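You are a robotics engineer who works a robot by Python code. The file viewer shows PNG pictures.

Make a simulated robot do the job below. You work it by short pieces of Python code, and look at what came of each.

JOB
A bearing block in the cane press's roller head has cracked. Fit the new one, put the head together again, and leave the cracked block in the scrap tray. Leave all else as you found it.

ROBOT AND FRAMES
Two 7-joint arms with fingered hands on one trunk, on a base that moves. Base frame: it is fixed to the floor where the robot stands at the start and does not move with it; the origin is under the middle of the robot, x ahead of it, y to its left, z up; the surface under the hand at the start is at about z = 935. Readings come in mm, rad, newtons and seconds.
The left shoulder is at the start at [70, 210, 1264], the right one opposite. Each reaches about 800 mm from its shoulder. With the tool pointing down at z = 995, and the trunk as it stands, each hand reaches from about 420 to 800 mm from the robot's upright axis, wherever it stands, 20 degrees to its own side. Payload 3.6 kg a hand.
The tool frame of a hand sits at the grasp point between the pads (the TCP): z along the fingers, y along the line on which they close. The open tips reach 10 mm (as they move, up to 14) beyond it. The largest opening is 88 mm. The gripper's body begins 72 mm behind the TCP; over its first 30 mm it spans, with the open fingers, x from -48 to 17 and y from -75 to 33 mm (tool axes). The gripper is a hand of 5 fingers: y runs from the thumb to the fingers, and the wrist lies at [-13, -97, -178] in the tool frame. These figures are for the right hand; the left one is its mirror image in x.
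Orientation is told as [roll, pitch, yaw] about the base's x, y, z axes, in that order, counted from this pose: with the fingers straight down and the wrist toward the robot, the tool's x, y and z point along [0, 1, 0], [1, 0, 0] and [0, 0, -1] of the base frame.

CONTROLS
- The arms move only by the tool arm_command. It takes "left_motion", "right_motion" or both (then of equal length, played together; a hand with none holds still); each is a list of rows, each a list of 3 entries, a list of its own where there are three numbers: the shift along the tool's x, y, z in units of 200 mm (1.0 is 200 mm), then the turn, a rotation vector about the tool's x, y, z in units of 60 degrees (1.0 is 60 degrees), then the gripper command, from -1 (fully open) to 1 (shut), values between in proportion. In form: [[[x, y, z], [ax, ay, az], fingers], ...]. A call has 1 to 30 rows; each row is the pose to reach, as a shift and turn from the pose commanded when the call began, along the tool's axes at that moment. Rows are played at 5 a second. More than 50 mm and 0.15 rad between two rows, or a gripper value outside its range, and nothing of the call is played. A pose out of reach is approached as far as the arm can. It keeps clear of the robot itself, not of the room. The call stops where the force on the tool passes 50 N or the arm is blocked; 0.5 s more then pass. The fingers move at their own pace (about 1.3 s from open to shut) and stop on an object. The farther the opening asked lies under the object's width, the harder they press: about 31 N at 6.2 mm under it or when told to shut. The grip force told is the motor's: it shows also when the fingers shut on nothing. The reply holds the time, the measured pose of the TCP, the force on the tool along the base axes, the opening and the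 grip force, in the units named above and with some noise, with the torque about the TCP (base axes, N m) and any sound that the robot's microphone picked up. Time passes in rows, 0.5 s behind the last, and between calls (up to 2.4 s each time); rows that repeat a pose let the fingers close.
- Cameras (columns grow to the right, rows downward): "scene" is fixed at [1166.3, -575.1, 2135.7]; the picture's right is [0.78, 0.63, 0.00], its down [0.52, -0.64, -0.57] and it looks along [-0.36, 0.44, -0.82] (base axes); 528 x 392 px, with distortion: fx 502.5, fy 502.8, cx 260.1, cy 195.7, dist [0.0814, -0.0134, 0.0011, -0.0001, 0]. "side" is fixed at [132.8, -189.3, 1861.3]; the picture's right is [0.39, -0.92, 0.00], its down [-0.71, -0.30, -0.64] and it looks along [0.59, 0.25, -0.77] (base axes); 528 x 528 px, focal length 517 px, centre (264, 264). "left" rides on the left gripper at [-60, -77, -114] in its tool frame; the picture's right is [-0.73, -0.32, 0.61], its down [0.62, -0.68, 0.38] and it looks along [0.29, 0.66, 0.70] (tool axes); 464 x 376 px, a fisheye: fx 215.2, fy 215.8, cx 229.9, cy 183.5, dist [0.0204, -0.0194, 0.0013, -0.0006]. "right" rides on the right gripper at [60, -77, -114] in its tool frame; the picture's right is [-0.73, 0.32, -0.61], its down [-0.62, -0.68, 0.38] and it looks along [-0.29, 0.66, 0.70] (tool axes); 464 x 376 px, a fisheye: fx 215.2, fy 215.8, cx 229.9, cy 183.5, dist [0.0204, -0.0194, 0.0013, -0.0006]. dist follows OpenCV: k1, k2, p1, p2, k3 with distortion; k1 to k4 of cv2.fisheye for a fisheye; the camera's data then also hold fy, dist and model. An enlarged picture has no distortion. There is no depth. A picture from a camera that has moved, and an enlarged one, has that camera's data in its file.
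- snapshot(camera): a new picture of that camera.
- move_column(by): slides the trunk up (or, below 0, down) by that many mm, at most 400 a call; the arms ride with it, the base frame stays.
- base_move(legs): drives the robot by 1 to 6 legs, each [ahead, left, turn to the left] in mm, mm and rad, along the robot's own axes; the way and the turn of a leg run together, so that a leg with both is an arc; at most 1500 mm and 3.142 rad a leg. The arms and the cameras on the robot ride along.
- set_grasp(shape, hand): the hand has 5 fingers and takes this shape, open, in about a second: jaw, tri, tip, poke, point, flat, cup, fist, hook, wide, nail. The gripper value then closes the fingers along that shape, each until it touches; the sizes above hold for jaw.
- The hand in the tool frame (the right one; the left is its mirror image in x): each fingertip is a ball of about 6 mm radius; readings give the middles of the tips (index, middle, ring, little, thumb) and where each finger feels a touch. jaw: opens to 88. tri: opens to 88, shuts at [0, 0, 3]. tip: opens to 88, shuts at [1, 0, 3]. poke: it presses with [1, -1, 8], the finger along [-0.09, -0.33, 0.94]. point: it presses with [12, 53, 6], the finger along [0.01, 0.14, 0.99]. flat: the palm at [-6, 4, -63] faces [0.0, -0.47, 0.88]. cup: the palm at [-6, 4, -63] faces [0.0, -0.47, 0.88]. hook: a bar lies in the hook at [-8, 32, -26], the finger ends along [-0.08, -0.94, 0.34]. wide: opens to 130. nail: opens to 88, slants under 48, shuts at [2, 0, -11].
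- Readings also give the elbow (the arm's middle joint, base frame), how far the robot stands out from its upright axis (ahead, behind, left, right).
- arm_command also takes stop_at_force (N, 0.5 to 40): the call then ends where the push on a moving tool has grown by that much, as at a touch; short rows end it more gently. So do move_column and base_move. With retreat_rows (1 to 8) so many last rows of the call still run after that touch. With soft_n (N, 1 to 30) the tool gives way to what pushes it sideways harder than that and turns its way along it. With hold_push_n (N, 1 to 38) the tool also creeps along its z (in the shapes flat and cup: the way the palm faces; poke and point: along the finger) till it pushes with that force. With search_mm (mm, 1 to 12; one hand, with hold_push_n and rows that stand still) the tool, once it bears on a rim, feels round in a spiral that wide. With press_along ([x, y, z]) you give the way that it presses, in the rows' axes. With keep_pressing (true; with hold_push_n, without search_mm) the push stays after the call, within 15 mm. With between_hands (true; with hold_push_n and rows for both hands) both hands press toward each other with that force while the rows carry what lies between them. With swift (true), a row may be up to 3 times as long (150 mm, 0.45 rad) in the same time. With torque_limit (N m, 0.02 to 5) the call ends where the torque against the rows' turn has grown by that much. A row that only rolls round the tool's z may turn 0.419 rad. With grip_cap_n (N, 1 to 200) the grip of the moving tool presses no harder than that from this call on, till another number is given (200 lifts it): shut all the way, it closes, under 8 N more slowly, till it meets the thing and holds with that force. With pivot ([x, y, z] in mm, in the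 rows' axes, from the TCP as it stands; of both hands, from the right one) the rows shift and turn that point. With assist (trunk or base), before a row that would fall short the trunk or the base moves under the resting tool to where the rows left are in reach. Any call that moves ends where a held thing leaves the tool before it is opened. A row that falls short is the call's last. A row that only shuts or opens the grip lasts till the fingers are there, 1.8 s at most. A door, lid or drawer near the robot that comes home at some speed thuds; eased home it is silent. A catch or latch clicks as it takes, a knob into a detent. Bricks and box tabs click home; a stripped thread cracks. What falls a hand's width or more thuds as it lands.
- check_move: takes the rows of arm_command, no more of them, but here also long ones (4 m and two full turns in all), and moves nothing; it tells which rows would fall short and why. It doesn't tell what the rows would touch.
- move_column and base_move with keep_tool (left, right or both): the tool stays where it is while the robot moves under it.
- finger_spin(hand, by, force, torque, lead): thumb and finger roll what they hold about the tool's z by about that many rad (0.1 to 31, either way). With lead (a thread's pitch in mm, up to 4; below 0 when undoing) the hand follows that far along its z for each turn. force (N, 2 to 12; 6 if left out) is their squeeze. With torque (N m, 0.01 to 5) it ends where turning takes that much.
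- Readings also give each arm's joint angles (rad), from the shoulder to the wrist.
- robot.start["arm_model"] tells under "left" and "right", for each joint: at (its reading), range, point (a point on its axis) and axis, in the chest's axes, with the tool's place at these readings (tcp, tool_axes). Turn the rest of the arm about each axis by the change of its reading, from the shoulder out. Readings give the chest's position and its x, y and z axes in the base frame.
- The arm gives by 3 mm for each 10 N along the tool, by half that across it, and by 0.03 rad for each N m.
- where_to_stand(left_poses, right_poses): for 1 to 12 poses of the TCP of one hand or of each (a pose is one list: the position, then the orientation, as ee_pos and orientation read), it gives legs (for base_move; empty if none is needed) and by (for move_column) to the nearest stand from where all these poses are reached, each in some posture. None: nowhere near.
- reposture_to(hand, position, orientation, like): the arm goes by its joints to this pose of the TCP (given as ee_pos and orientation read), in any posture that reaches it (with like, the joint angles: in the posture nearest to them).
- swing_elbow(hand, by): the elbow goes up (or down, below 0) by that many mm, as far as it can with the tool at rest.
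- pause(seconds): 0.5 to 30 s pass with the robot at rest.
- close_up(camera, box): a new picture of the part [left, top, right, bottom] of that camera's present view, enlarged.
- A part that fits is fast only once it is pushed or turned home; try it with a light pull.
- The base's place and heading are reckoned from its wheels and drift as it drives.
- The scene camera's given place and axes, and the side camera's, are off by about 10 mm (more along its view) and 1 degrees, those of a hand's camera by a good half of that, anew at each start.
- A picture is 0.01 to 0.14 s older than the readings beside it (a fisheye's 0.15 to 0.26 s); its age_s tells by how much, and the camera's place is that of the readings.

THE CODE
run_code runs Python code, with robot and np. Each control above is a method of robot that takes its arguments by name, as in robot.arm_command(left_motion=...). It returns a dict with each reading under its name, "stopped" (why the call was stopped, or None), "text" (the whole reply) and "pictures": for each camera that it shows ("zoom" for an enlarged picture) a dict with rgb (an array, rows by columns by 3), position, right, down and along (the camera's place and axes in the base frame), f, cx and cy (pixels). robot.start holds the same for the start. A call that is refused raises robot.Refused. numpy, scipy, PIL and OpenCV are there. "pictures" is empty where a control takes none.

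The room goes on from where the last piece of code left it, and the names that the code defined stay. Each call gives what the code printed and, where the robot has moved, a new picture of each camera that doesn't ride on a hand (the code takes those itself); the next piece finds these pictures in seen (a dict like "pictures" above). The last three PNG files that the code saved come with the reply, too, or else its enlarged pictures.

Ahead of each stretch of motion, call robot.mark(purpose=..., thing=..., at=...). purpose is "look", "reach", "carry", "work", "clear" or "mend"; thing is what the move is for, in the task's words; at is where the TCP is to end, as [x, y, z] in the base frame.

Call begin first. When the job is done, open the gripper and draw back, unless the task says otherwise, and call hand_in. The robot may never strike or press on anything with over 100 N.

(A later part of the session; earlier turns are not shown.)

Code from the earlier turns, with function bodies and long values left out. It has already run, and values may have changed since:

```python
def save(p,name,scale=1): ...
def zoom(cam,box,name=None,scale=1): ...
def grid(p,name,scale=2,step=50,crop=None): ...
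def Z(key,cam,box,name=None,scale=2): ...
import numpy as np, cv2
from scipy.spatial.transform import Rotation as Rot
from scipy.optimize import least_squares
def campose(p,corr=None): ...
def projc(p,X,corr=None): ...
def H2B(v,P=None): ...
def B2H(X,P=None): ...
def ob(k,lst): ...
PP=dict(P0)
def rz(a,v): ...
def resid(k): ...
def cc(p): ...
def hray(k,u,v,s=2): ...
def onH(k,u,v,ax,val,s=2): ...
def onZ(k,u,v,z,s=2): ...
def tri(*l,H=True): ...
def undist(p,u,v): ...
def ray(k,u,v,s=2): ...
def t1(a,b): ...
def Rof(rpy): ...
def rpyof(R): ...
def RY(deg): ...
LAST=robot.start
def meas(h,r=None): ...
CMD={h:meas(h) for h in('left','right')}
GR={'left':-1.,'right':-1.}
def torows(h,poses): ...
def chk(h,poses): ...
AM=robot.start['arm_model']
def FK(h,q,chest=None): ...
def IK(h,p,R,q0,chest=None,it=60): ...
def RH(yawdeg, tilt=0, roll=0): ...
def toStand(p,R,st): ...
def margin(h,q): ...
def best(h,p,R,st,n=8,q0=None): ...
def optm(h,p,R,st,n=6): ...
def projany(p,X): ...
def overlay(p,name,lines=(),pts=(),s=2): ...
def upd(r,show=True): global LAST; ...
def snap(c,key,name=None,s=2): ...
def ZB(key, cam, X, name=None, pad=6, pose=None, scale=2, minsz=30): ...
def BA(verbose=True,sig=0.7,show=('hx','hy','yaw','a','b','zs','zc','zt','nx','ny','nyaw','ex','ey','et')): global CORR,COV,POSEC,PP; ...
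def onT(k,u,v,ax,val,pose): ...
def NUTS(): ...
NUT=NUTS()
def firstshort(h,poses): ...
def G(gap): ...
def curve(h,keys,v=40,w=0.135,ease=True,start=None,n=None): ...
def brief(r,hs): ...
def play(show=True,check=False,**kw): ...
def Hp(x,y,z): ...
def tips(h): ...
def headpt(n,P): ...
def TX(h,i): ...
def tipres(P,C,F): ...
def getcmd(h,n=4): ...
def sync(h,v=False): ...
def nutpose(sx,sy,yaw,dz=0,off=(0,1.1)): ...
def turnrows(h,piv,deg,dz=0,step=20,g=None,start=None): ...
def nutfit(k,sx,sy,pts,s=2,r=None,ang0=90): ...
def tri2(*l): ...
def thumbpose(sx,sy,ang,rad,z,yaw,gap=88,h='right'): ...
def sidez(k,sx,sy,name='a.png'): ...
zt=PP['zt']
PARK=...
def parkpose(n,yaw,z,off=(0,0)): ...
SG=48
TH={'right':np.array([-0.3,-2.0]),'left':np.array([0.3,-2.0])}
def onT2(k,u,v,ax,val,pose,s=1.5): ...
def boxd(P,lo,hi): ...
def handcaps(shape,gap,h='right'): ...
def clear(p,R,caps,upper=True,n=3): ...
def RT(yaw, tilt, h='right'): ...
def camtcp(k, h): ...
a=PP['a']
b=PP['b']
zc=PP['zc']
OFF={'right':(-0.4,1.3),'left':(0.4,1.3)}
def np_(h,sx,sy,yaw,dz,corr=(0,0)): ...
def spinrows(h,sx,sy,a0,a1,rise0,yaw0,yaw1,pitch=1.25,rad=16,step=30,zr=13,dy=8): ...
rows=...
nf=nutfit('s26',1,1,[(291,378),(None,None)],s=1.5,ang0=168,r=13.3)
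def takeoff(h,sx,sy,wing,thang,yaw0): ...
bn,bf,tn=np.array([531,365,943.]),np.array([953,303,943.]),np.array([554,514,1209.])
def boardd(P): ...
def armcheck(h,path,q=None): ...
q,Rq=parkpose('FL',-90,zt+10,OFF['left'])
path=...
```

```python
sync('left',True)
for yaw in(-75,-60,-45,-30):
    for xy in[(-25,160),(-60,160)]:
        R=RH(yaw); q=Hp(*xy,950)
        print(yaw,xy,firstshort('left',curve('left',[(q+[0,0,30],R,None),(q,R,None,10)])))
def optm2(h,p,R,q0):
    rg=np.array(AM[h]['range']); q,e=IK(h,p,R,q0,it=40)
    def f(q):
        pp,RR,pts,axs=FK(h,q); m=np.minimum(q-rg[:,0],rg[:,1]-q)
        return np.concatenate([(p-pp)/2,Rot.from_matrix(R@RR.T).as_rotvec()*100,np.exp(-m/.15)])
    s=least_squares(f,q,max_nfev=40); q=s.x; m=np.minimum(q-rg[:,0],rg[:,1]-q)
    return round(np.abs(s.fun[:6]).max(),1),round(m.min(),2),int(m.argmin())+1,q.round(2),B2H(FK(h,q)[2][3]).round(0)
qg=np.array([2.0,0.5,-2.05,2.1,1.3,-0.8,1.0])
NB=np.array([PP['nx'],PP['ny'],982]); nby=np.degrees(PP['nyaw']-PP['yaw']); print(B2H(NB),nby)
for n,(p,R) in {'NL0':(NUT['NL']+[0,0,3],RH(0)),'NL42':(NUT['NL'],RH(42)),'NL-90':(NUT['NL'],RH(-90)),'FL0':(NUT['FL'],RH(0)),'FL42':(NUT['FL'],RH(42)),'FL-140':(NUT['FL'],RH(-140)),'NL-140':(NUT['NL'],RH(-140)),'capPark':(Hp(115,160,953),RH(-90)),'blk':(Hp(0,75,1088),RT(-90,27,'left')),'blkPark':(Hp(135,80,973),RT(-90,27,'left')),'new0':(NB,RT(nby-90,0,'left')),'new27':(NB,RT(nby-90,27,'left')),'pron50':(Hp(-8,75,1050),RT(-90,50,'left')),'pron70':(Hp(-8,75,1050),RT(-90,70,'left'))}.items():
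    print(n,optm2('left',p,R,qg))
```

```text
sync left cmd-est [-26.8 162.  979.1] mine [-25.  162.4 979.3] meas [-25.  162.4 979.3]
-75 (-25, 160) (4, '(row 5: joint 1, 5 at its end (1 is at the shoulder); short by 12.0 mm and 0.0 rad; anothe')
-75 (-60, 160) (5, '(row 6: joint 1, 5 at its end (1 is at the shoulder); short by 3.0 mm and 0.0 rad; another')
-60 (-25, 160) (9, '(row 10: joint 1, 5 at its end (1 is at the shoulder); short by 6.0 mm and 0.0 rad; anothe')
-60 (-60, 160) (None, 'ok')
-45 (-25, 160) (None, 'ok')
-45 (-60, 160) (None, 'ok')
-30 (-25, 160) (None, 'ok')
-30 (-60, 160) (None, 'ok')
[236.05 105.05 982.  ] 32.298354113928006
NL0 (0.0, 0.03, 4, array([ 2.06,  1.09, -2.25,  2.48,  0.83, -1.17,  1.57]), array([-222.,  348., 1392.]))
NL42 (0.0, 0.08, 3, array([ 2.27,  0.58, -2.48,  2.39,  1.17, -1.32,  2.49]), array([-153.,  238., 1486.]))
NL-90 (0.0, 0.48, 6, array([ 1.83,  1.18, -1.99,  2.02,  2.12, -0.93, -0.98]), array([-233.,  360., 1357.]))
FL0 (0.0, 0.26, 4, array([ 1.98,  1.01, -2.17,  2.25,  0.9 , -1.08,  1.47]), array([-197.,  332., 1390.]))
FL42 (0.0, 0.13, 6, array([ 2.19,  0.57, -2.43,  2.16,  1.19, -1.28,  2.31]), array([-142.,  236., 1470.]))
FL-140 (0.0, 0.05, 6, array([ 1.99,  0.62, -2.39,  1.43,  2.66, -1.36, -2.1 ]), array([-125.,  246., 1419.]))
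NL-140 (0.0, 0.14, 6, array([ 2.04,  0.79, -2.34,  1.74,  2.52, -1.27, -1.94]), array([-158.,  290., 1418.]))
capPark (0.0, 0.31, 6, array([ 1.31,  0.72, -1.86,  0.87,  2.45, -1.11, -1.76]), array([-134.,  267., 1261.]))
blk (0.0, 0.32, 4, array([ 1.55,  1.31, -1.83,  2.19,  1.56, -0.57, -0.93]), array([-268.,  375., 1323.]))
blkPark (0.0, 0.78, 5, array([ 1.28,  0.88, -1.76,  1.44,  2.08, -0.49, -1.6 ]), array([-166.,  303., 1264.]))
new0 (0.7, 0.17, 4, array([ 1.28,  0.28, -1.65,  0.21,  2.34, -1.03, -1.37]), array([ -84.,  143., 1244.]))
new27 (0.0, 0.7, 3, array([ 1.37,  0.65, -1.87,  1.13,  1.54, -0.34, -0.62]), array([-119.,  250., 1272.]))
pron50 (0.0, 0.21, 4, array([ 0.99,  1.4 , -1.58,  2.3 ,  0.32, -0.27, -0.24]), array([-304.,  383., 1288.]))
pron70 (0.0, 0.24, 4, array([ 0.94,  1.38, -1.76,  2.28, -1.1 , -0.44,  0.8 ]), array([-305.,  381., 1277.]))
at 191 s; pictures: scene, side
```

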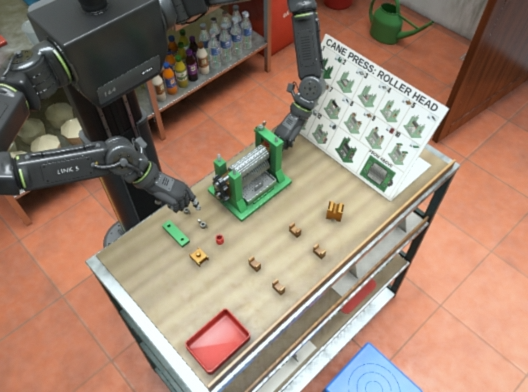

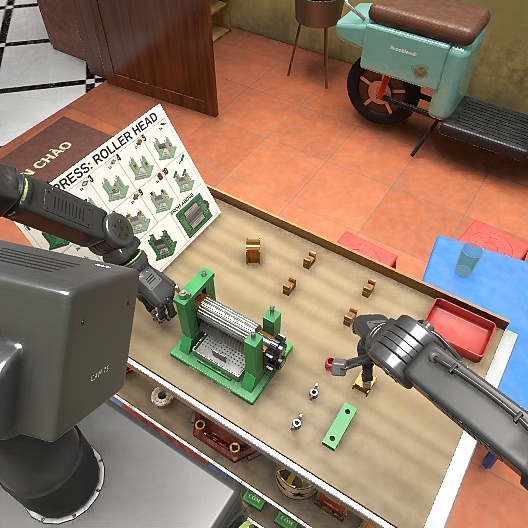

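```python
def go(h,path,**kw):
    fs=firstshort(h,path[:30])
    if fs[0] is not None: raise RuntimeError('short: '+str(fs))
    return play(**{h:path},**kw)
q,Rq=parkpose('FL',-45,zt+10,OFF['left'])
path=curve('left',[(q+[0,0,16],RH(-52),None),(q+[0,0,6],Rq,None,10)])
r=go('left',path,show=False)
r=go('left',[(q+[0,0,z],Rq,GR['left']) for z in(3,1,-1,-3)],stop_at_force=2.5)
sync('left'); p0,Ra=CMD['left']
robot.mark(purpose='clear',thing='far left wing nut',at=Hp(-60,165,1190).tolist())
r=play(left=[(p0+[0,0,.5],Ra,G(28))],grip_cap_n=200,show=False)
r=go('left',curve('left',[(p0+[0,0,30],None,G(30),20),(Hp(-60,165,1190),RH(-35),None)]))
q0=np.array(LAST['left_joint angles']); print(q0)
for tgt in[(Hp(-30,110,1200),RH(-20)),(Hp(-45,140,1200),RH(-30))]:
    o=optm2('left',*tgt,qg); print(o); q1=o[3]
    for t in np.linspace(0,1,9):
        pp,RR,pts,_=FK('left',q0+(q1-q0)*t); fa=pts[3]+np.linspace(0,1,12)[:,None]*(pts[5]-pts[3])
        print(B2H(pp).round(0),np.degrees(rpyof(RR)).round(0),B2H(pts[3]).round(0),round(boardd(np.vstack([fa,pp]))),end=' | ')
    print()
```

```text
t197.1 left H=[-25.3 161.4 953.6] cmdH=[-25.3 161.4 953.6] rpyH=[  0.2   0.1 -45. ] F_H=[ 0.  -0.7  1.5] T_H=[-0.04  0.05  0.  ] gap=6.4 gf=11.9 stopped=stopped in row 4 (left hand): the force on the tool changed by as much as was asked; the commanded pose now lies on the row's line, as far along as the tool got
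   > left_touch: [[-4.8, 3.2, 2.7], [6.1, 7.0, 4.5], -, -, [-0.2, -8.3, 4.6]]
   > left joints allow a turn about the tool's z of: [0.0, -0.524]
   > stopped in row 4 (left hand): the force on the tool changed by as much as was asked; the commanded pose now lies on the row's line, as far along as the tool got
t202.3 left H=[ -60.6  165.6 1189.1] cmdH=[ -60.  165. 1190.] rpyH=[  0.   -0.1 -34.9] F_H=[ 0.1  0.5 -0.3] T_H=[ 0.01 -0.01 -0.01] gap=31.3 gf=0.1 stopped=None
   > left joints allow a turn about the tool's z of: [1.92, -0.175]
[ 0.05  2.34 -0.33  2.36  2.36 -0.27 -0.42]
(0.0, 0.11, 4, array([ 2.25,  1.38, -2.1 ,  2.4 ,  1.33, -1.07,  0.75]), array([-299.,  384., 1371.]))
[ -61.  165. 1189.] [  0.  -0. -44.] [-357.  315. 1538.] 204 | [ -75.  190. 1197.] [ -5.  -3. -36.] [-405.  341. 1502.] 186 | [ -85.  193. 1193.] [-11.  -5. -31.] [-433.  363. 1455.] 181 | [ -87.  181. 1185.] [-16.  -6. -29.] [-439.  379. 1406.] 188 | [ -82.  158. 1178.] [-20.  -5. -29.] [-424.  390. 1364.] 198 | [ -73.  133. 1175.] [-20.  -4. -31.] [-395.  395. 1337.] 205 | [ -61.  113. 1177.] [-17.  -2. -33.] [-358.  395. 1330.] 212 | [ -46.  104. 1185.] [-10.  -0. -32.] [-324.  391. 1342.] 219 | [ -28.  110. 1201.] [  0.  -0. -29.] [-299.  384. 1371.] 234 | 
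(0.0, 0.14, 4, array([ 2.13,  1.55, -1.94,  2.37,  1.5 , -1.08,  0.35]), array([-338.,  393., 1339.]))
[ -61.  165. 1189.] [  0.  -0. -44.] [-357.  315. 1538.] 204 | [ -74.  192. 1200.] [ -3.  -3. -38.] [-404.  337. 1508.] 186 | [ -84.  203. 1200.] [ -6.  -5. -34.] [-436.  356. 1467.] 176 | [ -89.  200. 1195.] [-10.  -6. -33.] [-449.  372. 1423.] 176 | [ -87.  187. 1189.] [-13.  -7. -33.] [-445.  383. 1381.] 185 | [ -81.  169. 1185.] [-14.  -6. -35.] [-426.  391. 1349.] 198 | [ -71.  153. 1185.] [-12.  -5. -37.] [-398.  395. 1330.] 209 | [ -58.  142. 1190.] [ -7.  -3. -39.] [-367.  396. 1327.] 217 | [ -44.  141. 1202.] [  0.  -0. -39.] [-339.  393. 1339.] 226 |
at 202 s; pictures: scene, side
```

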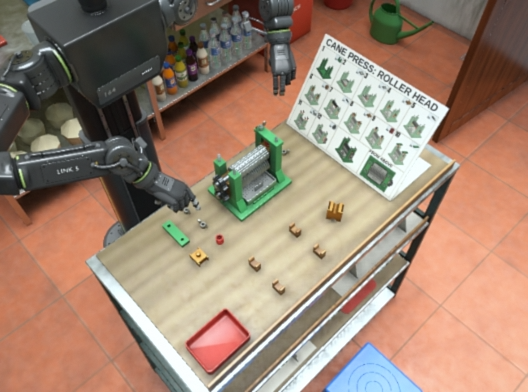

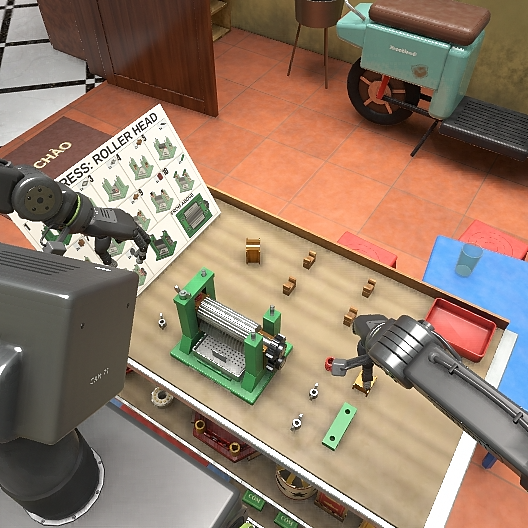

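```python
pt,Rt=Hp(-28,85,1185),RH(-12)
o=optm2('left',pt,Rt,qg); print(o); q1=o[3]
print(min(FK('left',q0+(q1-q0)*t)[0][2] for t in np.linspace(0,1,20)))
p,R=np_('left',-1,1,-3,1.3)
robot.mark(purpose='reach',thing='near left wing nut',at=p.tolist())
r=upd(robot.reposture_to(hand='left',position=pt.tolist(),orientation=rpyof(Rt).tolist(),like=q1.tolist()),False)
CMD['left']=meas('left'); brief(r,['left']); tips('left'); sync('left',True)
path=curve('left',[(p+[0,0,28],R,G(30),20),(p+[0,0,8],R,G(28),12),(p,R,G(28),6)])
rows=[(*np_('left',-1,1,y,1.3),G(2)) for y in(2,12,24,35,42)]
print(chk('left',path+rows)[:400])
```

```text
(0.0, 0.06, 4, array([ 2.25,  1.24, -2.17,  2.45,  1.17, -1.1 ,  1.11]), array([-266.,  369., 1395.]))
1159.5234781985835
t206.1 left H=[ -28.2   85.5 1185.3] cmdH=[ -28.2   85.5 1185.3] rpyH=[ -0.2   0.1 -12. ] F_H=[ 0.2 -1.4 -0.6] T_H=[ 0.   -0.02  0.04] gap=31.3 gf=0.0 stopped=None
left [[-6.9, 21.6, 3.5], [7.3, 20.9, 3.1], [21.4, -5.8, -46.2], [30.2, -5.4, -51.5], [-0.3, -21.8, 1.9]] q [1.414, 1.293, -1.363, 2.466, 1.045, -1.278, 1.028]
sync left cmd-est [ -28.4   84.8 1185.2] mine [ -28.2   85.5 1185.3] meas [ -28.2   85.5 1185.3]
every row is in reach
left fingertips at the last pose, as now bent (base frame): [[597.0, 176.0, 1123.0], [589.0, 188.0, 1123.0], [559.0, 185.0, 1172.0], [554.0, 192.0, 1178.0], [557.0, 158.0, 1124.0]]
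at 206 s; pictures: scene, side
```

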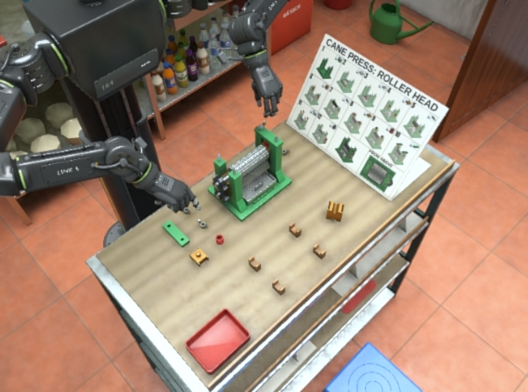

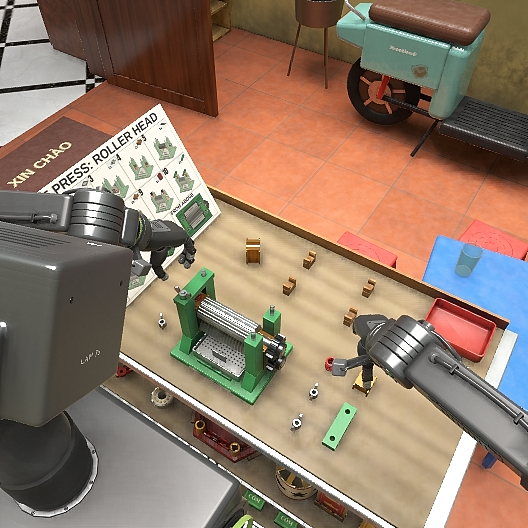

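```python
r=go('left',path,show=False); sync('left',True)
r=play(left=[(p,R,G(2))],grip_cap_n=18); tips('left')
robot.mark(purpose='work',thing='near left wing nut',at=p.tolist())
if np.linalg.norm(r['left_force'])<9:
    r=go('left',rows,torque_limit=0.9); tips('left')
ZB('L7a','left',[Hp(-a+x,b+y,z) for x in(-20,20) for y in(-20,20) for z in(zc,zc+25)],'b.png',pose='L7',pad=2,scale=1.2)
```

```text
sync left cmd-est [ -30.6   75.4 1125.4] mine [ -31.3   74.7 1125.8] meas [ -31.1   74.7 1127.1]
t210.7 left H=[ -30.8   74.2 1127.4] cmdH=[ -31.3   74.7 1125.8] rpyH=[-0.5 -0.2 -3.1] F_H=[ 3.1 -0.1  1.2] T_H=[ 0.03 -0.04  0.02] gap=4.7 gf=11.4 stopped=None
   > left_touch: [[-3.2, 6.9, 4.8], [4.7, 9.2, 5.3], -, -, [0.6, -5.9, 3.4]]
   > left joints allow a turn about the tool's z of: [3.316, -0.175]
left [[-8.6, 9.8, 3.5], [6.7, 12.1, 5.1], [21.4, -6.4, -47.6], [31.0, -7.0, -52.2], [0.1, -10.6, 3.2]] q [1.251, 1.204, -1.468, 2.482, 0.723, -1.333, 1.312]
t212.4 left H=[ -30.3   70.7 1126.6] cmdH=[ -30.7   73.8 1125.8] rpyH=[-0.4 -0.  42.1] F_H=[ 2.6 -3.1 -0.5] T_H=[ 0.02 -0.04 -0.03] gap=8.3 gf=18.2 stopped=None
   > left_touch: [[-4.1, 5.2, 3.0], [4.2, 10.4, 5.2], -, -, [-0.4, -4.4, 2.0]]
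   > left joints allow a turn about the tool's z of: [1.571, -0.873]
left [[-7.0, 6.4, 2.1], [5.2, 13.3, 4.5], [21.2, -3.8, -55.2], [31.7, -4.2, -60.4], [-0.8, -7.8, 1.0]] q [2.131, 0.632, -2.402, 2.391, 1.086, -1.417, 2.506]
at 212 s; pictures: scene, side, b.png
```

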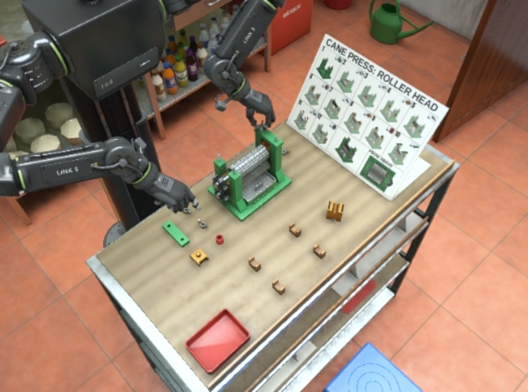

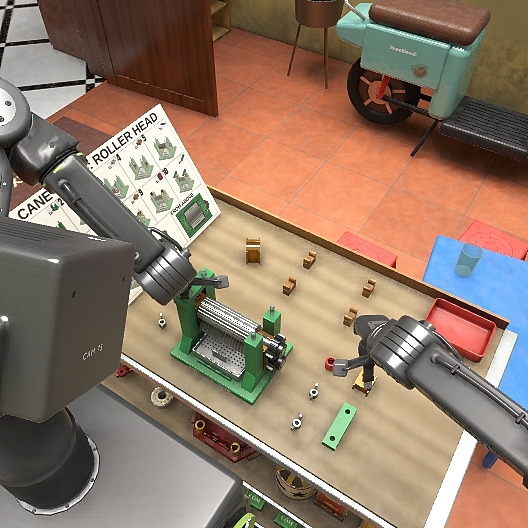

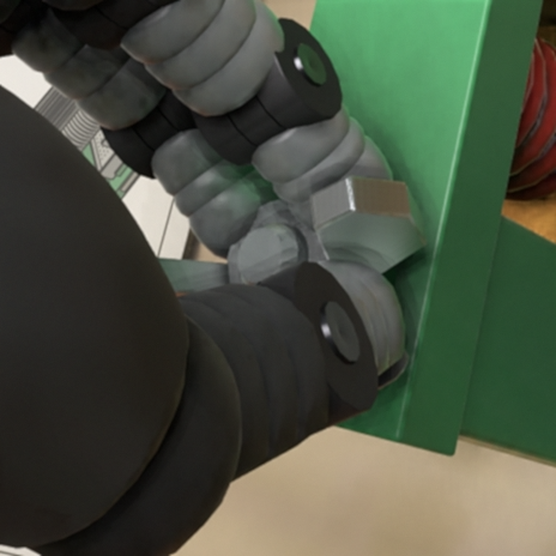

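```python
sync('left',True)
rows=[thumbpose(-1,1,ang,rad,zc+z,yaw,gap,h='left') for ang,rad,z,yaw,gap in [(221,24,14,41,32),(221,29,21,36,SG),(221,28,29,24,SG),(221,26,31,6,SG),(221,25,31,-14,SG),(221,24,31,-34,SG),(221,23,29,-54,SG),(222,22,23,-70,SG),(226,20,16,-80,SG),(235,17.5,13,-86,SG),(255,15.5,13,-90,SG)]]
print(min(clear(pp,RR,handcaps('tri',(1-g)*44,'left'),n=1)[0][1] for pp,RR,g in rows[3:]),[clear(pp,RR,handcaps('tri',(1-g)*44,'left'),n=1)[0] for pp,RR,g in rows[3:8]])
rows+=spinrows('left',-1,1,255,1935,0.2,-90,-90,rad=15.5,step=34.3,zr=12.7)
print(len(rows))
r=go('left',rows[:30],grip_cap_n=200)
sidez('s28',-1,1,'b.png')
r=go('left',rows[30:])
sidez('s29',-1,1)
```

```text
sync left cmd-est [ -30.5   72.8 1125.9] mine [ -30.7   73.8 1125.8] meas [ -30.3   70.7 1126.6]
4.6 [('mid-stud', 17.2), ('thumb-stud', 20.6), ('thumb-stud', 19.9), ('thumb-stud', 17.9), ('thumb-stud', 13.9)]
60
Traceback (most recent call last):
  File "code84", line 7, in <module>
    r=go('left',rows[:30],grip_cap_n=200)
  File "code81", line 5, in go
    return play(**{h:path},**kw)
  File "code26", line 36, in play
    r=robot.arm_command(**{h+'_motion':torows(h,mv[h][i:i+30]) for h in mv},**kw); upd(r,False)
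Refused: row 3 steps farther than a row can; nothing moved
at 215 s; pictures: scene, side
```

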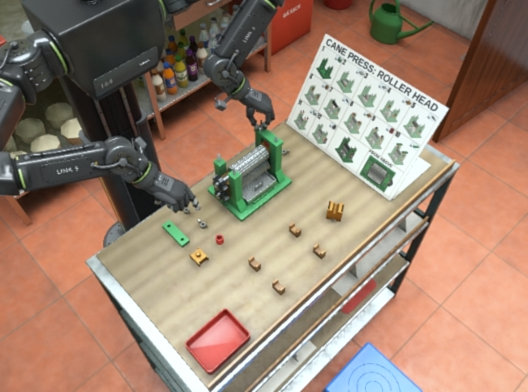

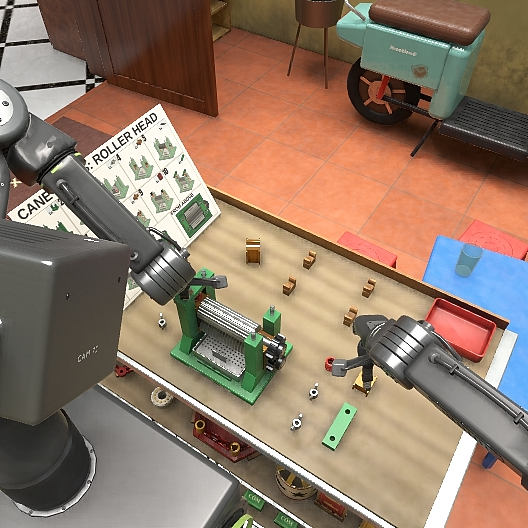

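```python
sync('left')
c=Hp(-a-1,b-1,zc+34)
rows=[(CMD['left'][0]+[0,0,1],RH(41),G(32)),(c-[0,0,10],RH(36),G(SG)),(c,RH(28),G(SG))]+[(c,RH(y),G(SG)) for y in(10,-12,-34,-56,-74)]
rows+=[thumbpose(-1,1,ang,rad,zc+z,yaw,gap,h='left') for ang,rad,z,yaw,gap in [(160,20,33,-82,SG),(205,21,30,-87,SG),(222,21,20,-90,SG),(232,18.5,14,-90,SG),(255,15.5,13,-90,SG)]]
rows+=spinrows('left',-1,1,255,1935,0.2,-90,-90,rad=15.5,step=35.8,zr=12.7)
print(len(rows))
r=go('left',rows[:30],grip_cap_n=200)
sidez('s28',-1,1,'b.png')
r=go('left',rows[30:])
sidez('s29',-1,1)
```

```text
60
t223.4 left H=[ -38.    48.8 1132.9] cmdH=[ -38.    48.8 1132.9] rpyH=[  0.1   0.3 -90.4] F_H=[  7.4 -10.5   5.8] T_H=[ 0.16 -0.13 -0.36] gap=54.1 gf=0.0 stopped=None
   > left_touch: [-, -, -, -, [10.2, -34.9, 3.9]]
   > left joints allow a turn about the tool's z of: [2.443, -3.142]
t230.9 left H=[ -45.2   61.3 1130.5] cmdH=[ -45.2   61.3 1130.5] rpyH=[ -0.3  -0.3 -89.6] F_H=[ 0.2  0.5 -0.1] T_H=[-0.04  0.06  0.  ] gap=48.0 gf=0.0 stopped=None
   > left joints allow a turn about the tool's z of: [2.443, -1.396]
at 231 s; pictures: scene, side, b.png, a.png
```

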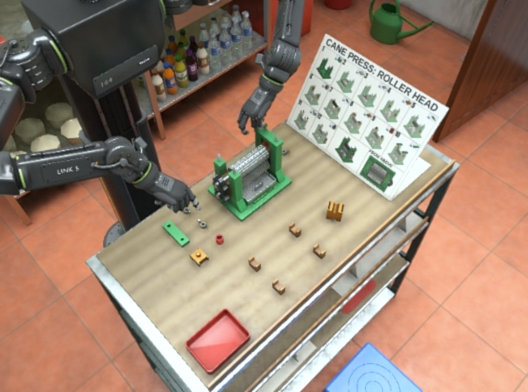

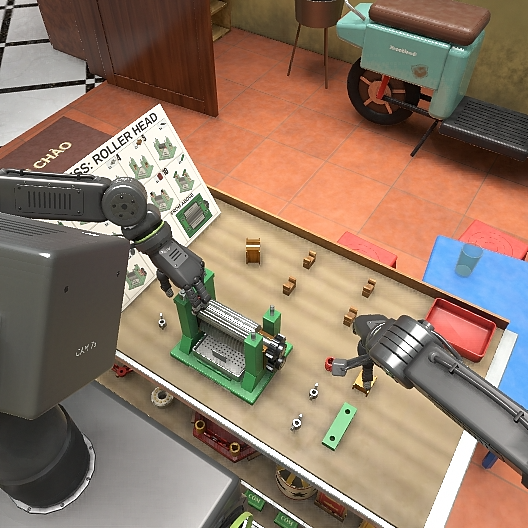

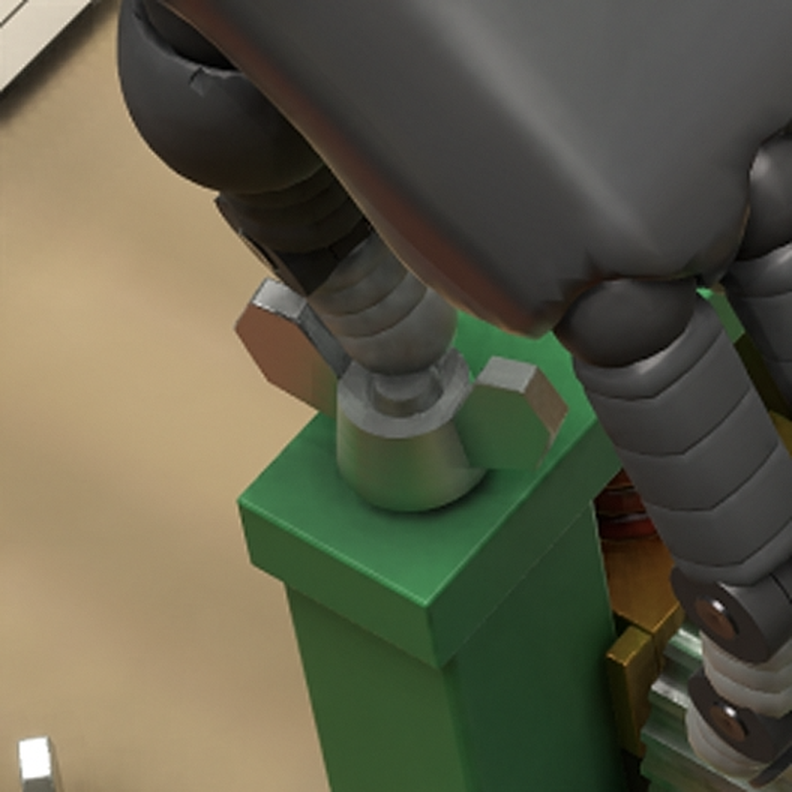

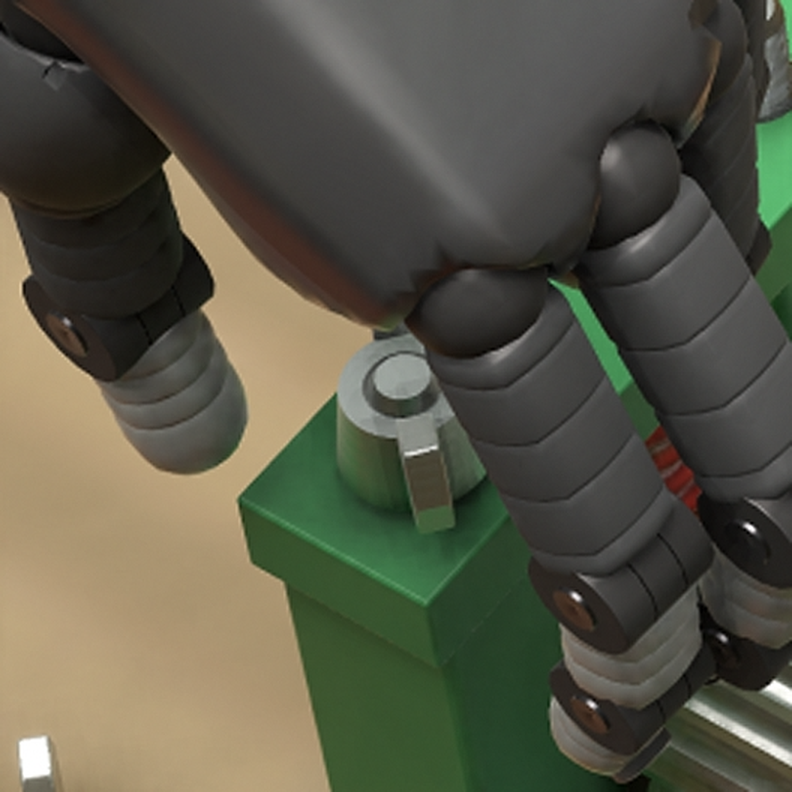

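```python
print('s28',nutfit('s28',-1,1,[(277,297),(506,373)],s=1.5,ang0=97),'ring',onH('s28',403,388,'y',b,s=1.5))
print('s29',nutfit('s29',-1,1,[(419,437),(None,None)],s=1.5,ang0=226,r=13.3),'ring',onH('s29',402,386,'y',b,s=1.5),'stud',onH('s29',400,373,'y',b,s=1.5))
print('orig',nutfit('s1',-1,1,[(153,420),(310,507)],s=2,ang0=90),'ring',onH('s1',238,502,'y',b),'stud',onH('s1',238,488,'y',b))
sync('left',True); tips('left')
ZB('L8a','left',[Hp(-a+x,b+y,z) for x in(-20,20) for y in(-20,20) for z in(zc,zc+25)],'b.png',pose='L8',pad=2,scale=1.5)
ZB('c15','scene',[Hp(-a+x,b+y,z) for x in(-25,25) for y in(-22,22) for z in(zc,zc+25)],'c.png',pad=2,scale=1.5)
```

```text
s28 (101.0, 1135.58, 13.48, array([ 1.6, -0.3,  1.6, -0.3])) ring [ -30.2    75.   1126.44]
s29 (229.6, 1134.7, 13.5, array([ 0., -0.])) ring [ -30.28   75.   1126.89] stud [ -30.19   75.   1129.07]
orig (89.8, 1133.38, 13.44, array([-0.,  0., -0.,  0.])) ring [ -30.16   75.   1124.91] stud [ -29.66   75.   1127.49]
sync left cmd-est [ -45.    60.8 1129.7] mine [ -45.2   61.3 1130.5] meas [ -45.2   61.3 1130.5]
left [[-7.9, 29.9, 3.5], [7.6, 30.3, 3.3], [20.6, -6.1, -46.8], [30.6, -6.8, -52.4], [0.0, -31.3, 2.9]] q [1.658, 1.201, -1.861, 2.089, 1.997, -0.901, -0.89]
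at 233 s; pictures: scene, side, b.png, c.png
```

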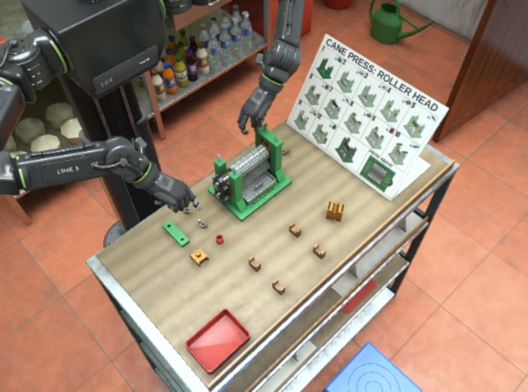

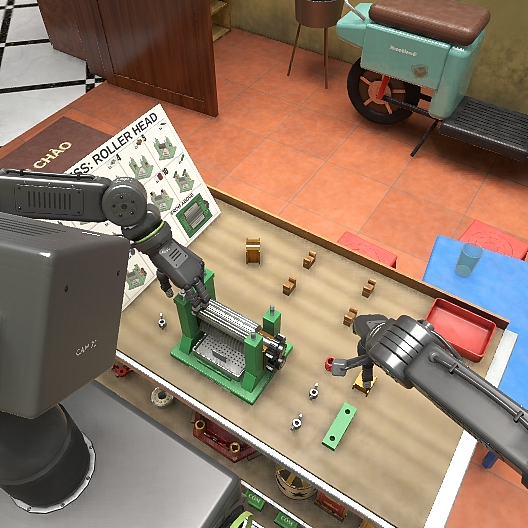

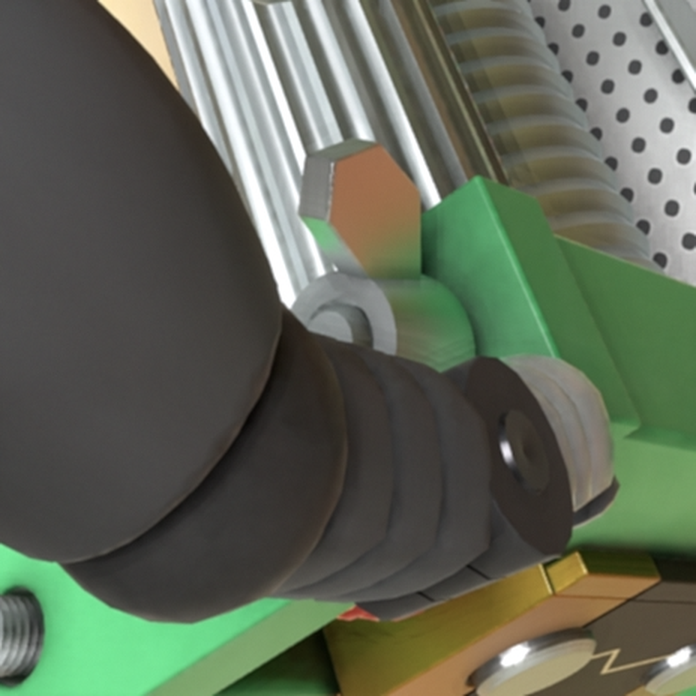

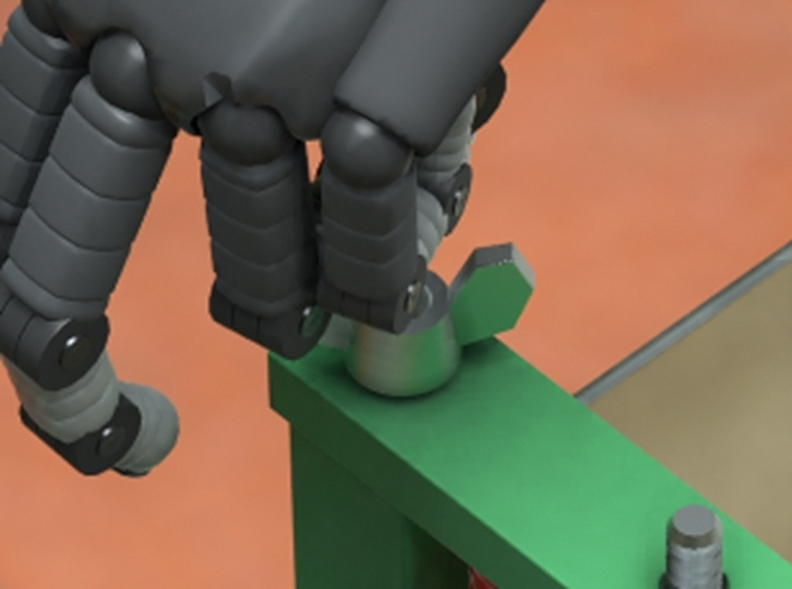

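```python
def play(show=True,**kw):
    mv={h:kw.pop(h) for h in('left','right') if h in kw}
    N=max(len(x) for x in mv.values())
    for h in mv: mv[h]=list(mv[h])+[mv[h][-1]]*(N-len(mv[h]))
    for i in range(0,N,30):
        r=robot.arm_command(**{h+'_motion':torows(h,mv[h][i:i+30]) for h in mv},**kw); upd(r,False)
        for h in mv:
            last=mv[h][i:i+30][-1]; GR[h]=last[2]; pm,Rm=meas(h,r)
            CMD[h]=(np.array(last[0],float),last[1])
            if r['stopped'] or 'hold_push_n' in kw or 'soft_n' in kw or 'out of reach' in r['text']: CMD[h]=(getcmd(h),Rm)
        if r['stopped']: break
    if show: brief(r,mv.keys())
    return r
def spin(h,sx,sy,a0,a1,yaw0,yaw1,z0=12.8,z1=14,rad=16.3,step=30,dy=8):
    n=int(round(abs(a1-a0)/step))
    return [thumbpose(sx,sy,a0+(a1-a0)*i/n,rad,zc+z0+(z1-z0)*i/n,yaw0+np.clip(yaw1-yaw0,-dy*i,dy*i),gap=SG,h=h) for i in range(1,n+1)]
TH['left']=np.array([0.3,-0.8])
rows=[thumbpose(-1,1,150,19,zc+13,-90,SG,h='left')]+spin('left',-1,1,150,870,-90,-90,12.5,13)
r=go('left',rows); tips('left')
sidez('s30',-1,1)
```

```text
t241.0 left H=[ -46.5   54.  1127.3] cmdH=[ -44.4   52.3 1127.7] rpyH=[ -0.1   0.  -90.1] F_H=[-1.   1.9  0. ] T_H=[-0.03 -0.01  0.03] gap=49.2 gf=0.1 stopped=None
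   > left_touch: [-, -, -, -, [0.0, -31.5, -4.4]]
   > left joints allow a turn about the tool's z of: [2.443, -1.396]
left [[-7.9, 29.9, 3.5], [7.6, 30.3, 3.3], [20.6, -6.1, -46.8], [30.6, -6.8, -52.4], [-4.6, -32.0, 3.2]] q [1.581, 1.185, -1.778, 2.098, 1.948, -0.915, -0.85]
at 241 s; pictures: scene, side, a.png
```

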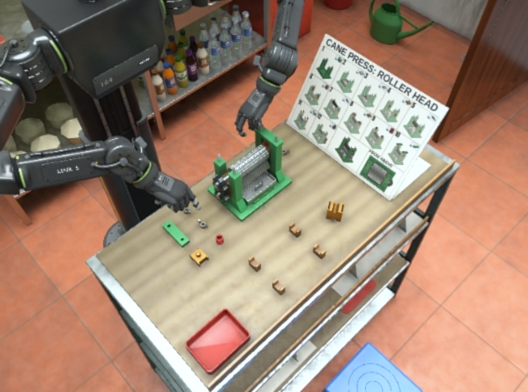

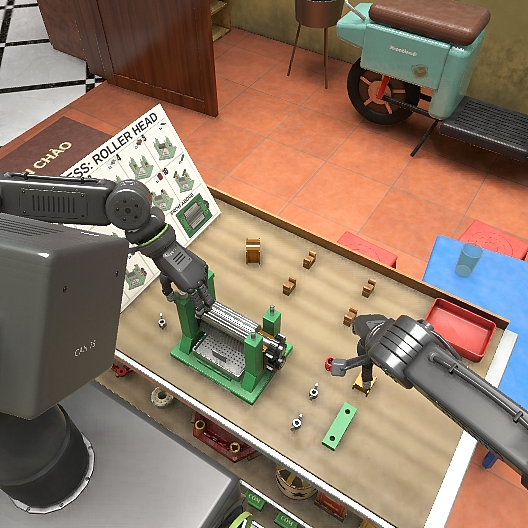

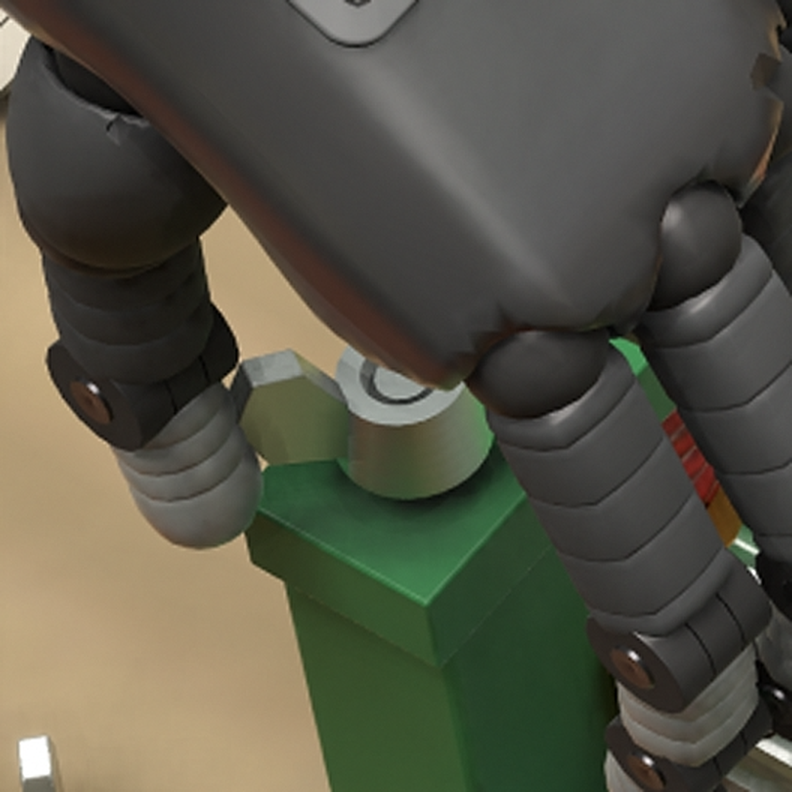

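```python
print(nutfit('s30',-1,1,[(270,368),(None,None)],s=1.5,ang0=145,r=13.3),'ring',onH('s30',402,373,'y',b,s=1.5))
rows=[thumbpose(-1,1,an,rr,zc+13.5,-90,SG,h='left') for an,rr in[(122,21),(105,18),(110,15.5)]]+spin('left',-1,1,110,855,-90,-90,13.5,14.5,rad=15,step=28)
print(len(rows))
r=go('left',rows); tips('left')
sidez('s31',-1,1)
```

```text
(146.3, 1136.75, 13.5, array([-0.,  0.])) ring [ -29.92   75.   1128.76]
30
t249.5 left H=[ -41.4   54.3 1129.8] cmdH=[ -40.9   54.8 1129.2] rpyH=[ -0.1   0.1 -90.1] F_H=[0.2 0.6 0. ] T_H=[0.02 0.03 0.01] gap=47.5 gf=0.0 stopped=None
   > left joints allow a turn about the tool's z of: [2.443, -3.142]
left [[-7.9, 29.9, 3.5], [7.6, 30.3, 3.3], [20.6, -6.1, -46.8], [30.6, -6.8, -52.4], [0.2, -30.6, 3.1]] q [1.513, 1.182, -1.691, 2.079, 1.937, -0.949, -0.848]
at 249 s; pictures: scene, side, a.png
```

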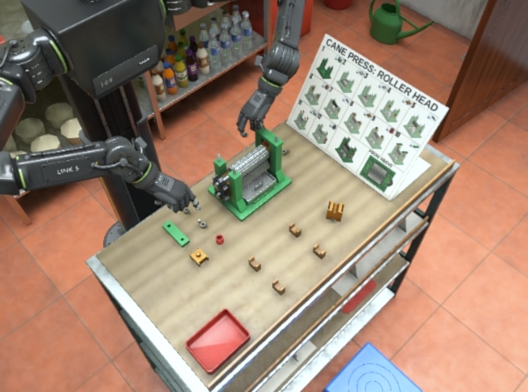

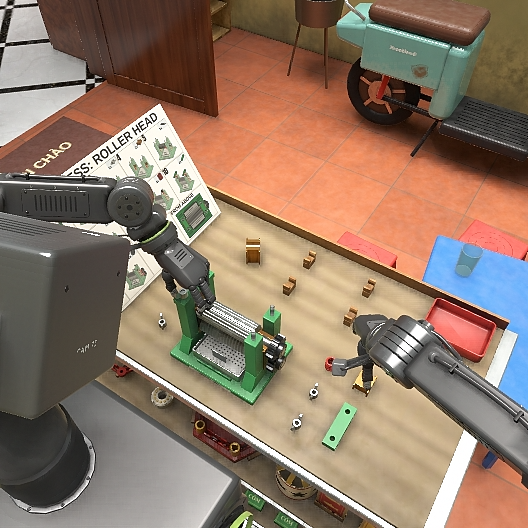

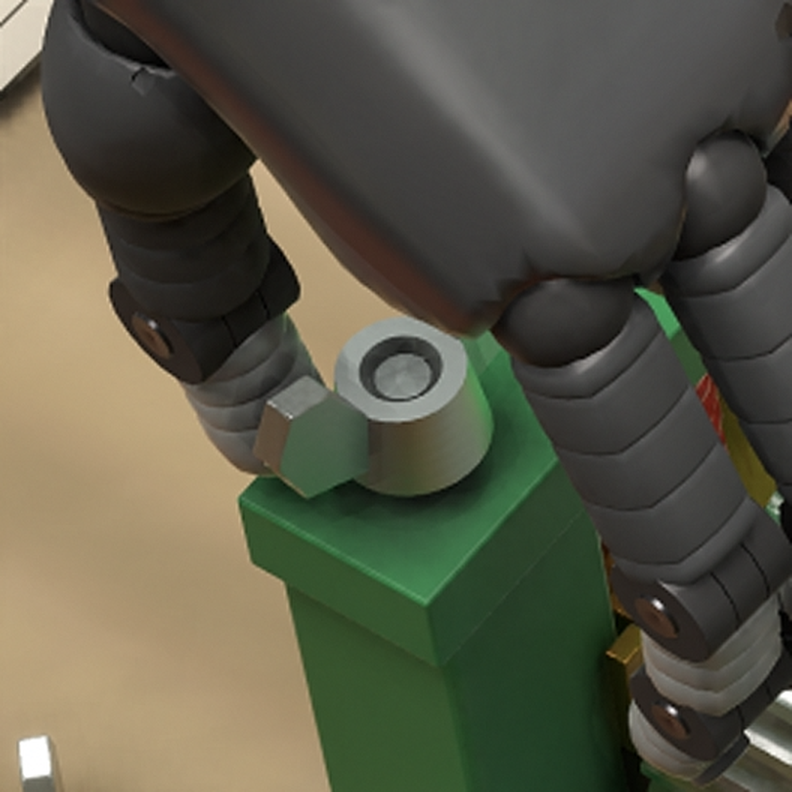

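```python
nf=nutfit('s31',-1,1,[(297,397),(None,None)],s=1.5,ang0=175,r=13.3); print(nf,'ring',onH('s31',401,368,'y',b,s=1.5))
robot.mark(purpose='reach',thing='near left wing nut',at=Hp(-a,b,zc+14).tolist())
r=takeoff('left',-1,1,nf[0],135,-90)
sidez('s32',-1,1)
```

```text
(172.0, 1138.08, 13.5, array([ 0., -0.])) ring [ -29.92   75.   1129.63]
t252.2 left H=[ -29.6   76.1 1127.8] cmdH=[ -30.2   76.3 1127.8] rpyH=[ -0.1  -0.2 -98. ] F_H=[ 0.  -0.9  0.5] T_H=[-0.05 -0.02  0.  ] gap=11.1 gf=8.1 stopped=None
   > left_touch: [[-4.8, 7.0, 4.3], [5.1, 6.8, 2.9], -, -, [0.3, -6.8, 2.1]]
   > left joints allow a turn about the tool's z of: [1.571, -3.316]
left [[-7.2, 10.9, 2.9], [8.1, 9.5, 2.9], [20.7, -6.3, -49.1], [29.2, -7.9, -53.5], [0.3, -11.1, 1.8]] q [1.487, 1.168, -1.66, 1.96, 2.049, -1.07, -1.094]
t253.6 left H=[ -29.8   76.4 1142.8] cmdH=[ -30.2   76.3 1142.8] rpyH=[ -0.1  -0.2 -98. ] F_H=[ 0.1  0.3 -1.2] T_H=[-0.02 -0.    0.01] gap=10.2 gf=8.0 stopped=None
   > left_touch: [[-5.0, 5.6, 3.4], [5.8, 7.0, 2.8], -, -, [-0.2, -7.2, 2.8]]
   > left joints allow a turn about the tool's z of: [1.396, -3.491]
left [[-8.3, 10.3, 3.1], [8.1, 9.5, 2.9], [21.4, -4.1, -55.1], [31.2, -5.8, -58.9], [0.3, -11.1, 1.8]] q [1.51, 1.176, -1.639, 1.972, 2.063, -1.1, -1.073]
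at 254 s; pictures: scene, side, a.png
```

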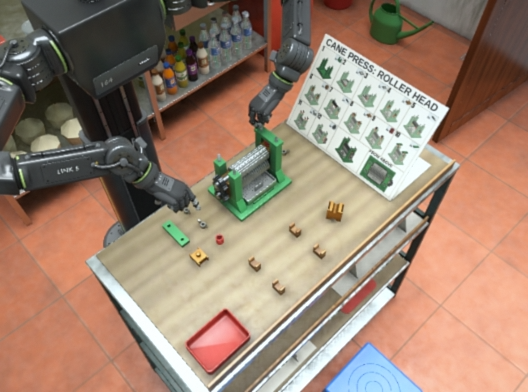

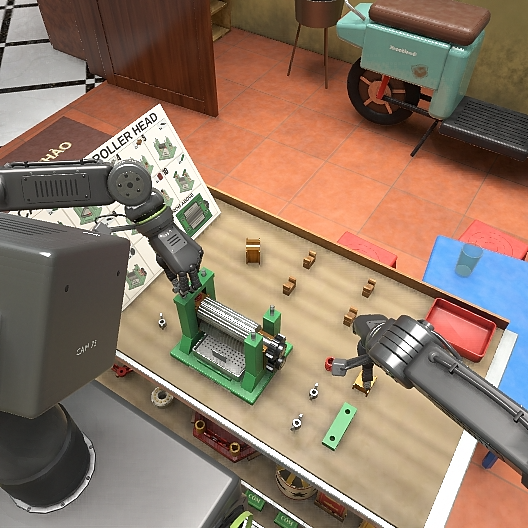

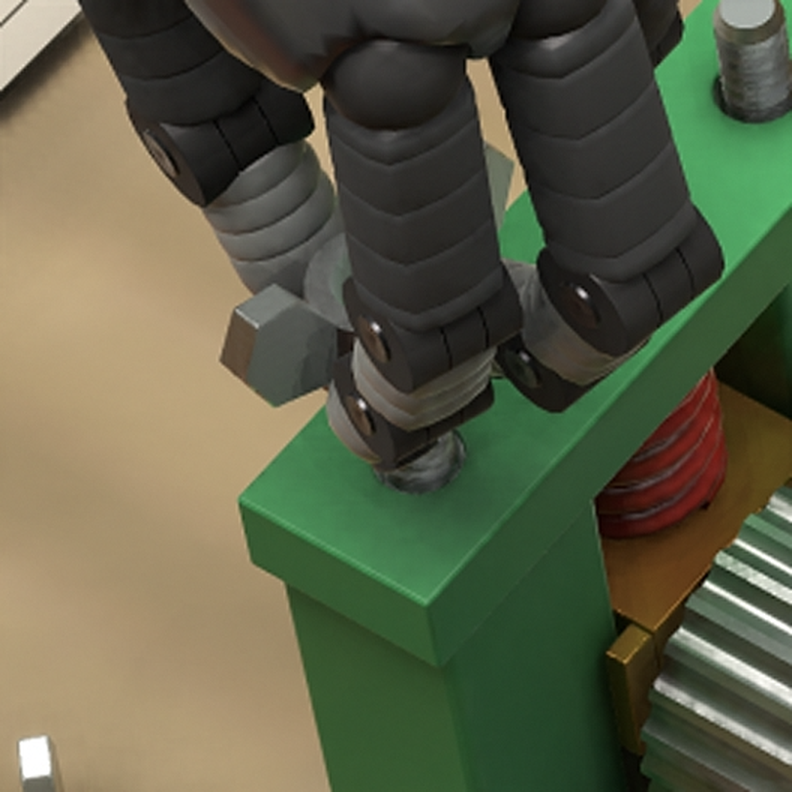

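```python
sync('left')
q,Rq=parkpose('NL',-90,zt+10,OFF['left'])
robot.mark(purpose='carry',thing='near left wing nut',at=q.tolist())
path=curve('left',[(Hp(-38,105,1154),RH(-96),None,22),(Hp(-75,156,1112),RH(-92),None),(q+[0,0,65],RH(-90),None),(q+[0,0,7],Rq,None,25)])
print(armcheck('left',path))
r=go('left',path,show=False)
r=go('left',[(q+[0,0,z],Rq,GR['left']) for z in(4,2,0,-2,-4)],stop_at_force=2.5)
p0,Ra=CMD['left']
robot.mark(purpose='clear',thing='near left wing nut',at=(p0+[0,0,30]).tolist())
r=play(left=[(p0+[0,0,.5],Ra,G(28))],grip_cap_n=200,show=False)
p=Hp(-2,b,zc-1); R=RH(-90)
robot.mark(purpose='reach',thing='left cap bar',at=p.tolist())
path=curve('left',[(p0+[0,0,30],None,G(30),20),(Hp(-65,162,1100),R,G(38)),(Hp(-20,125,1152),R,G(42)),(p+[0,0,32],R,None,25),(p+[0,0,4],R,None,14)])
r=go('left',path,show=False); sync('left',True)
r=play(left=[(p,R,G(38)),(p,R,G(14))],grip_cap_n=16); tips('left')
ZB('s33','side',[Hp(x,b+y,z) for x in(-48,48) for y in(-14,14) for z in(zc-12,zc+15)],'a.png',pad=2,scale=1.2)
```

```text
board 47 cam 66 head 124 margin 0.28 err 0.001
t260.1 left H=[-85.3 162.6 954.6] cmdH=[-84.7 161.1 953. ] rpyH=[ -0.1   0.1 -89.8] F_H=[-0.1  0.4  0.6] T_H=[-0.01 -0.   -0.02] gap=9.6 gf=10.1 stopped=stopped in row 5 (left hand): the force on the tool changed by as much as was asked; the commanded pose now lies on the row's line, as far along as the tool got
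   > left_touch: [[-4.0, 5.4, 4.1], [4.7, 7.6, 4.0], -, -, [1.4, -6.9, 3.1]]
   > left joints allow a turn about the tool's z of: [2.793, -0.524]
   > stopped in row 5 (left hand): the force on the tool changed by as much as was asked; the commanded pose now lies on the row's line, as far along as the tool got
sync left cmd-est [  -2.9   75.1 1116.9] mine [  -2.    75.  1116.5] meas [  -4.9   74.4 1116.6]
t266.4 left H=[  -1.6   76.  1111.3] cmdH=[  -2.    75.  1112.5] rpyH=[  0.1   0.1 -89.9] F_H=[ 0.5  0.1 -0.4] T_H=[ 0.   -0.03  0.  ] gap=22.4 gf=16.3 stopped=None
   > left_touch: [[-6.7, 14.5, 2.7], [7.3, 14.1, 2.2], -, -, [1.1, -11.4, 2.1]]
   > left joints allow a turn about the tool's z of: [1.571, -3.316]
left [[-7.0, 16.6, 3.3], [7.5, 16.4, 3.4], [21.3, -6.6, -52.0], [30.0, -6.3, -57.1], [-0.5, -14.7, 1.5]] q [1.403, 1.131, -1.609, 1.89, 1.976, -0.997, -0.995]
at 266 s; pictures: scene, side, a.png
```

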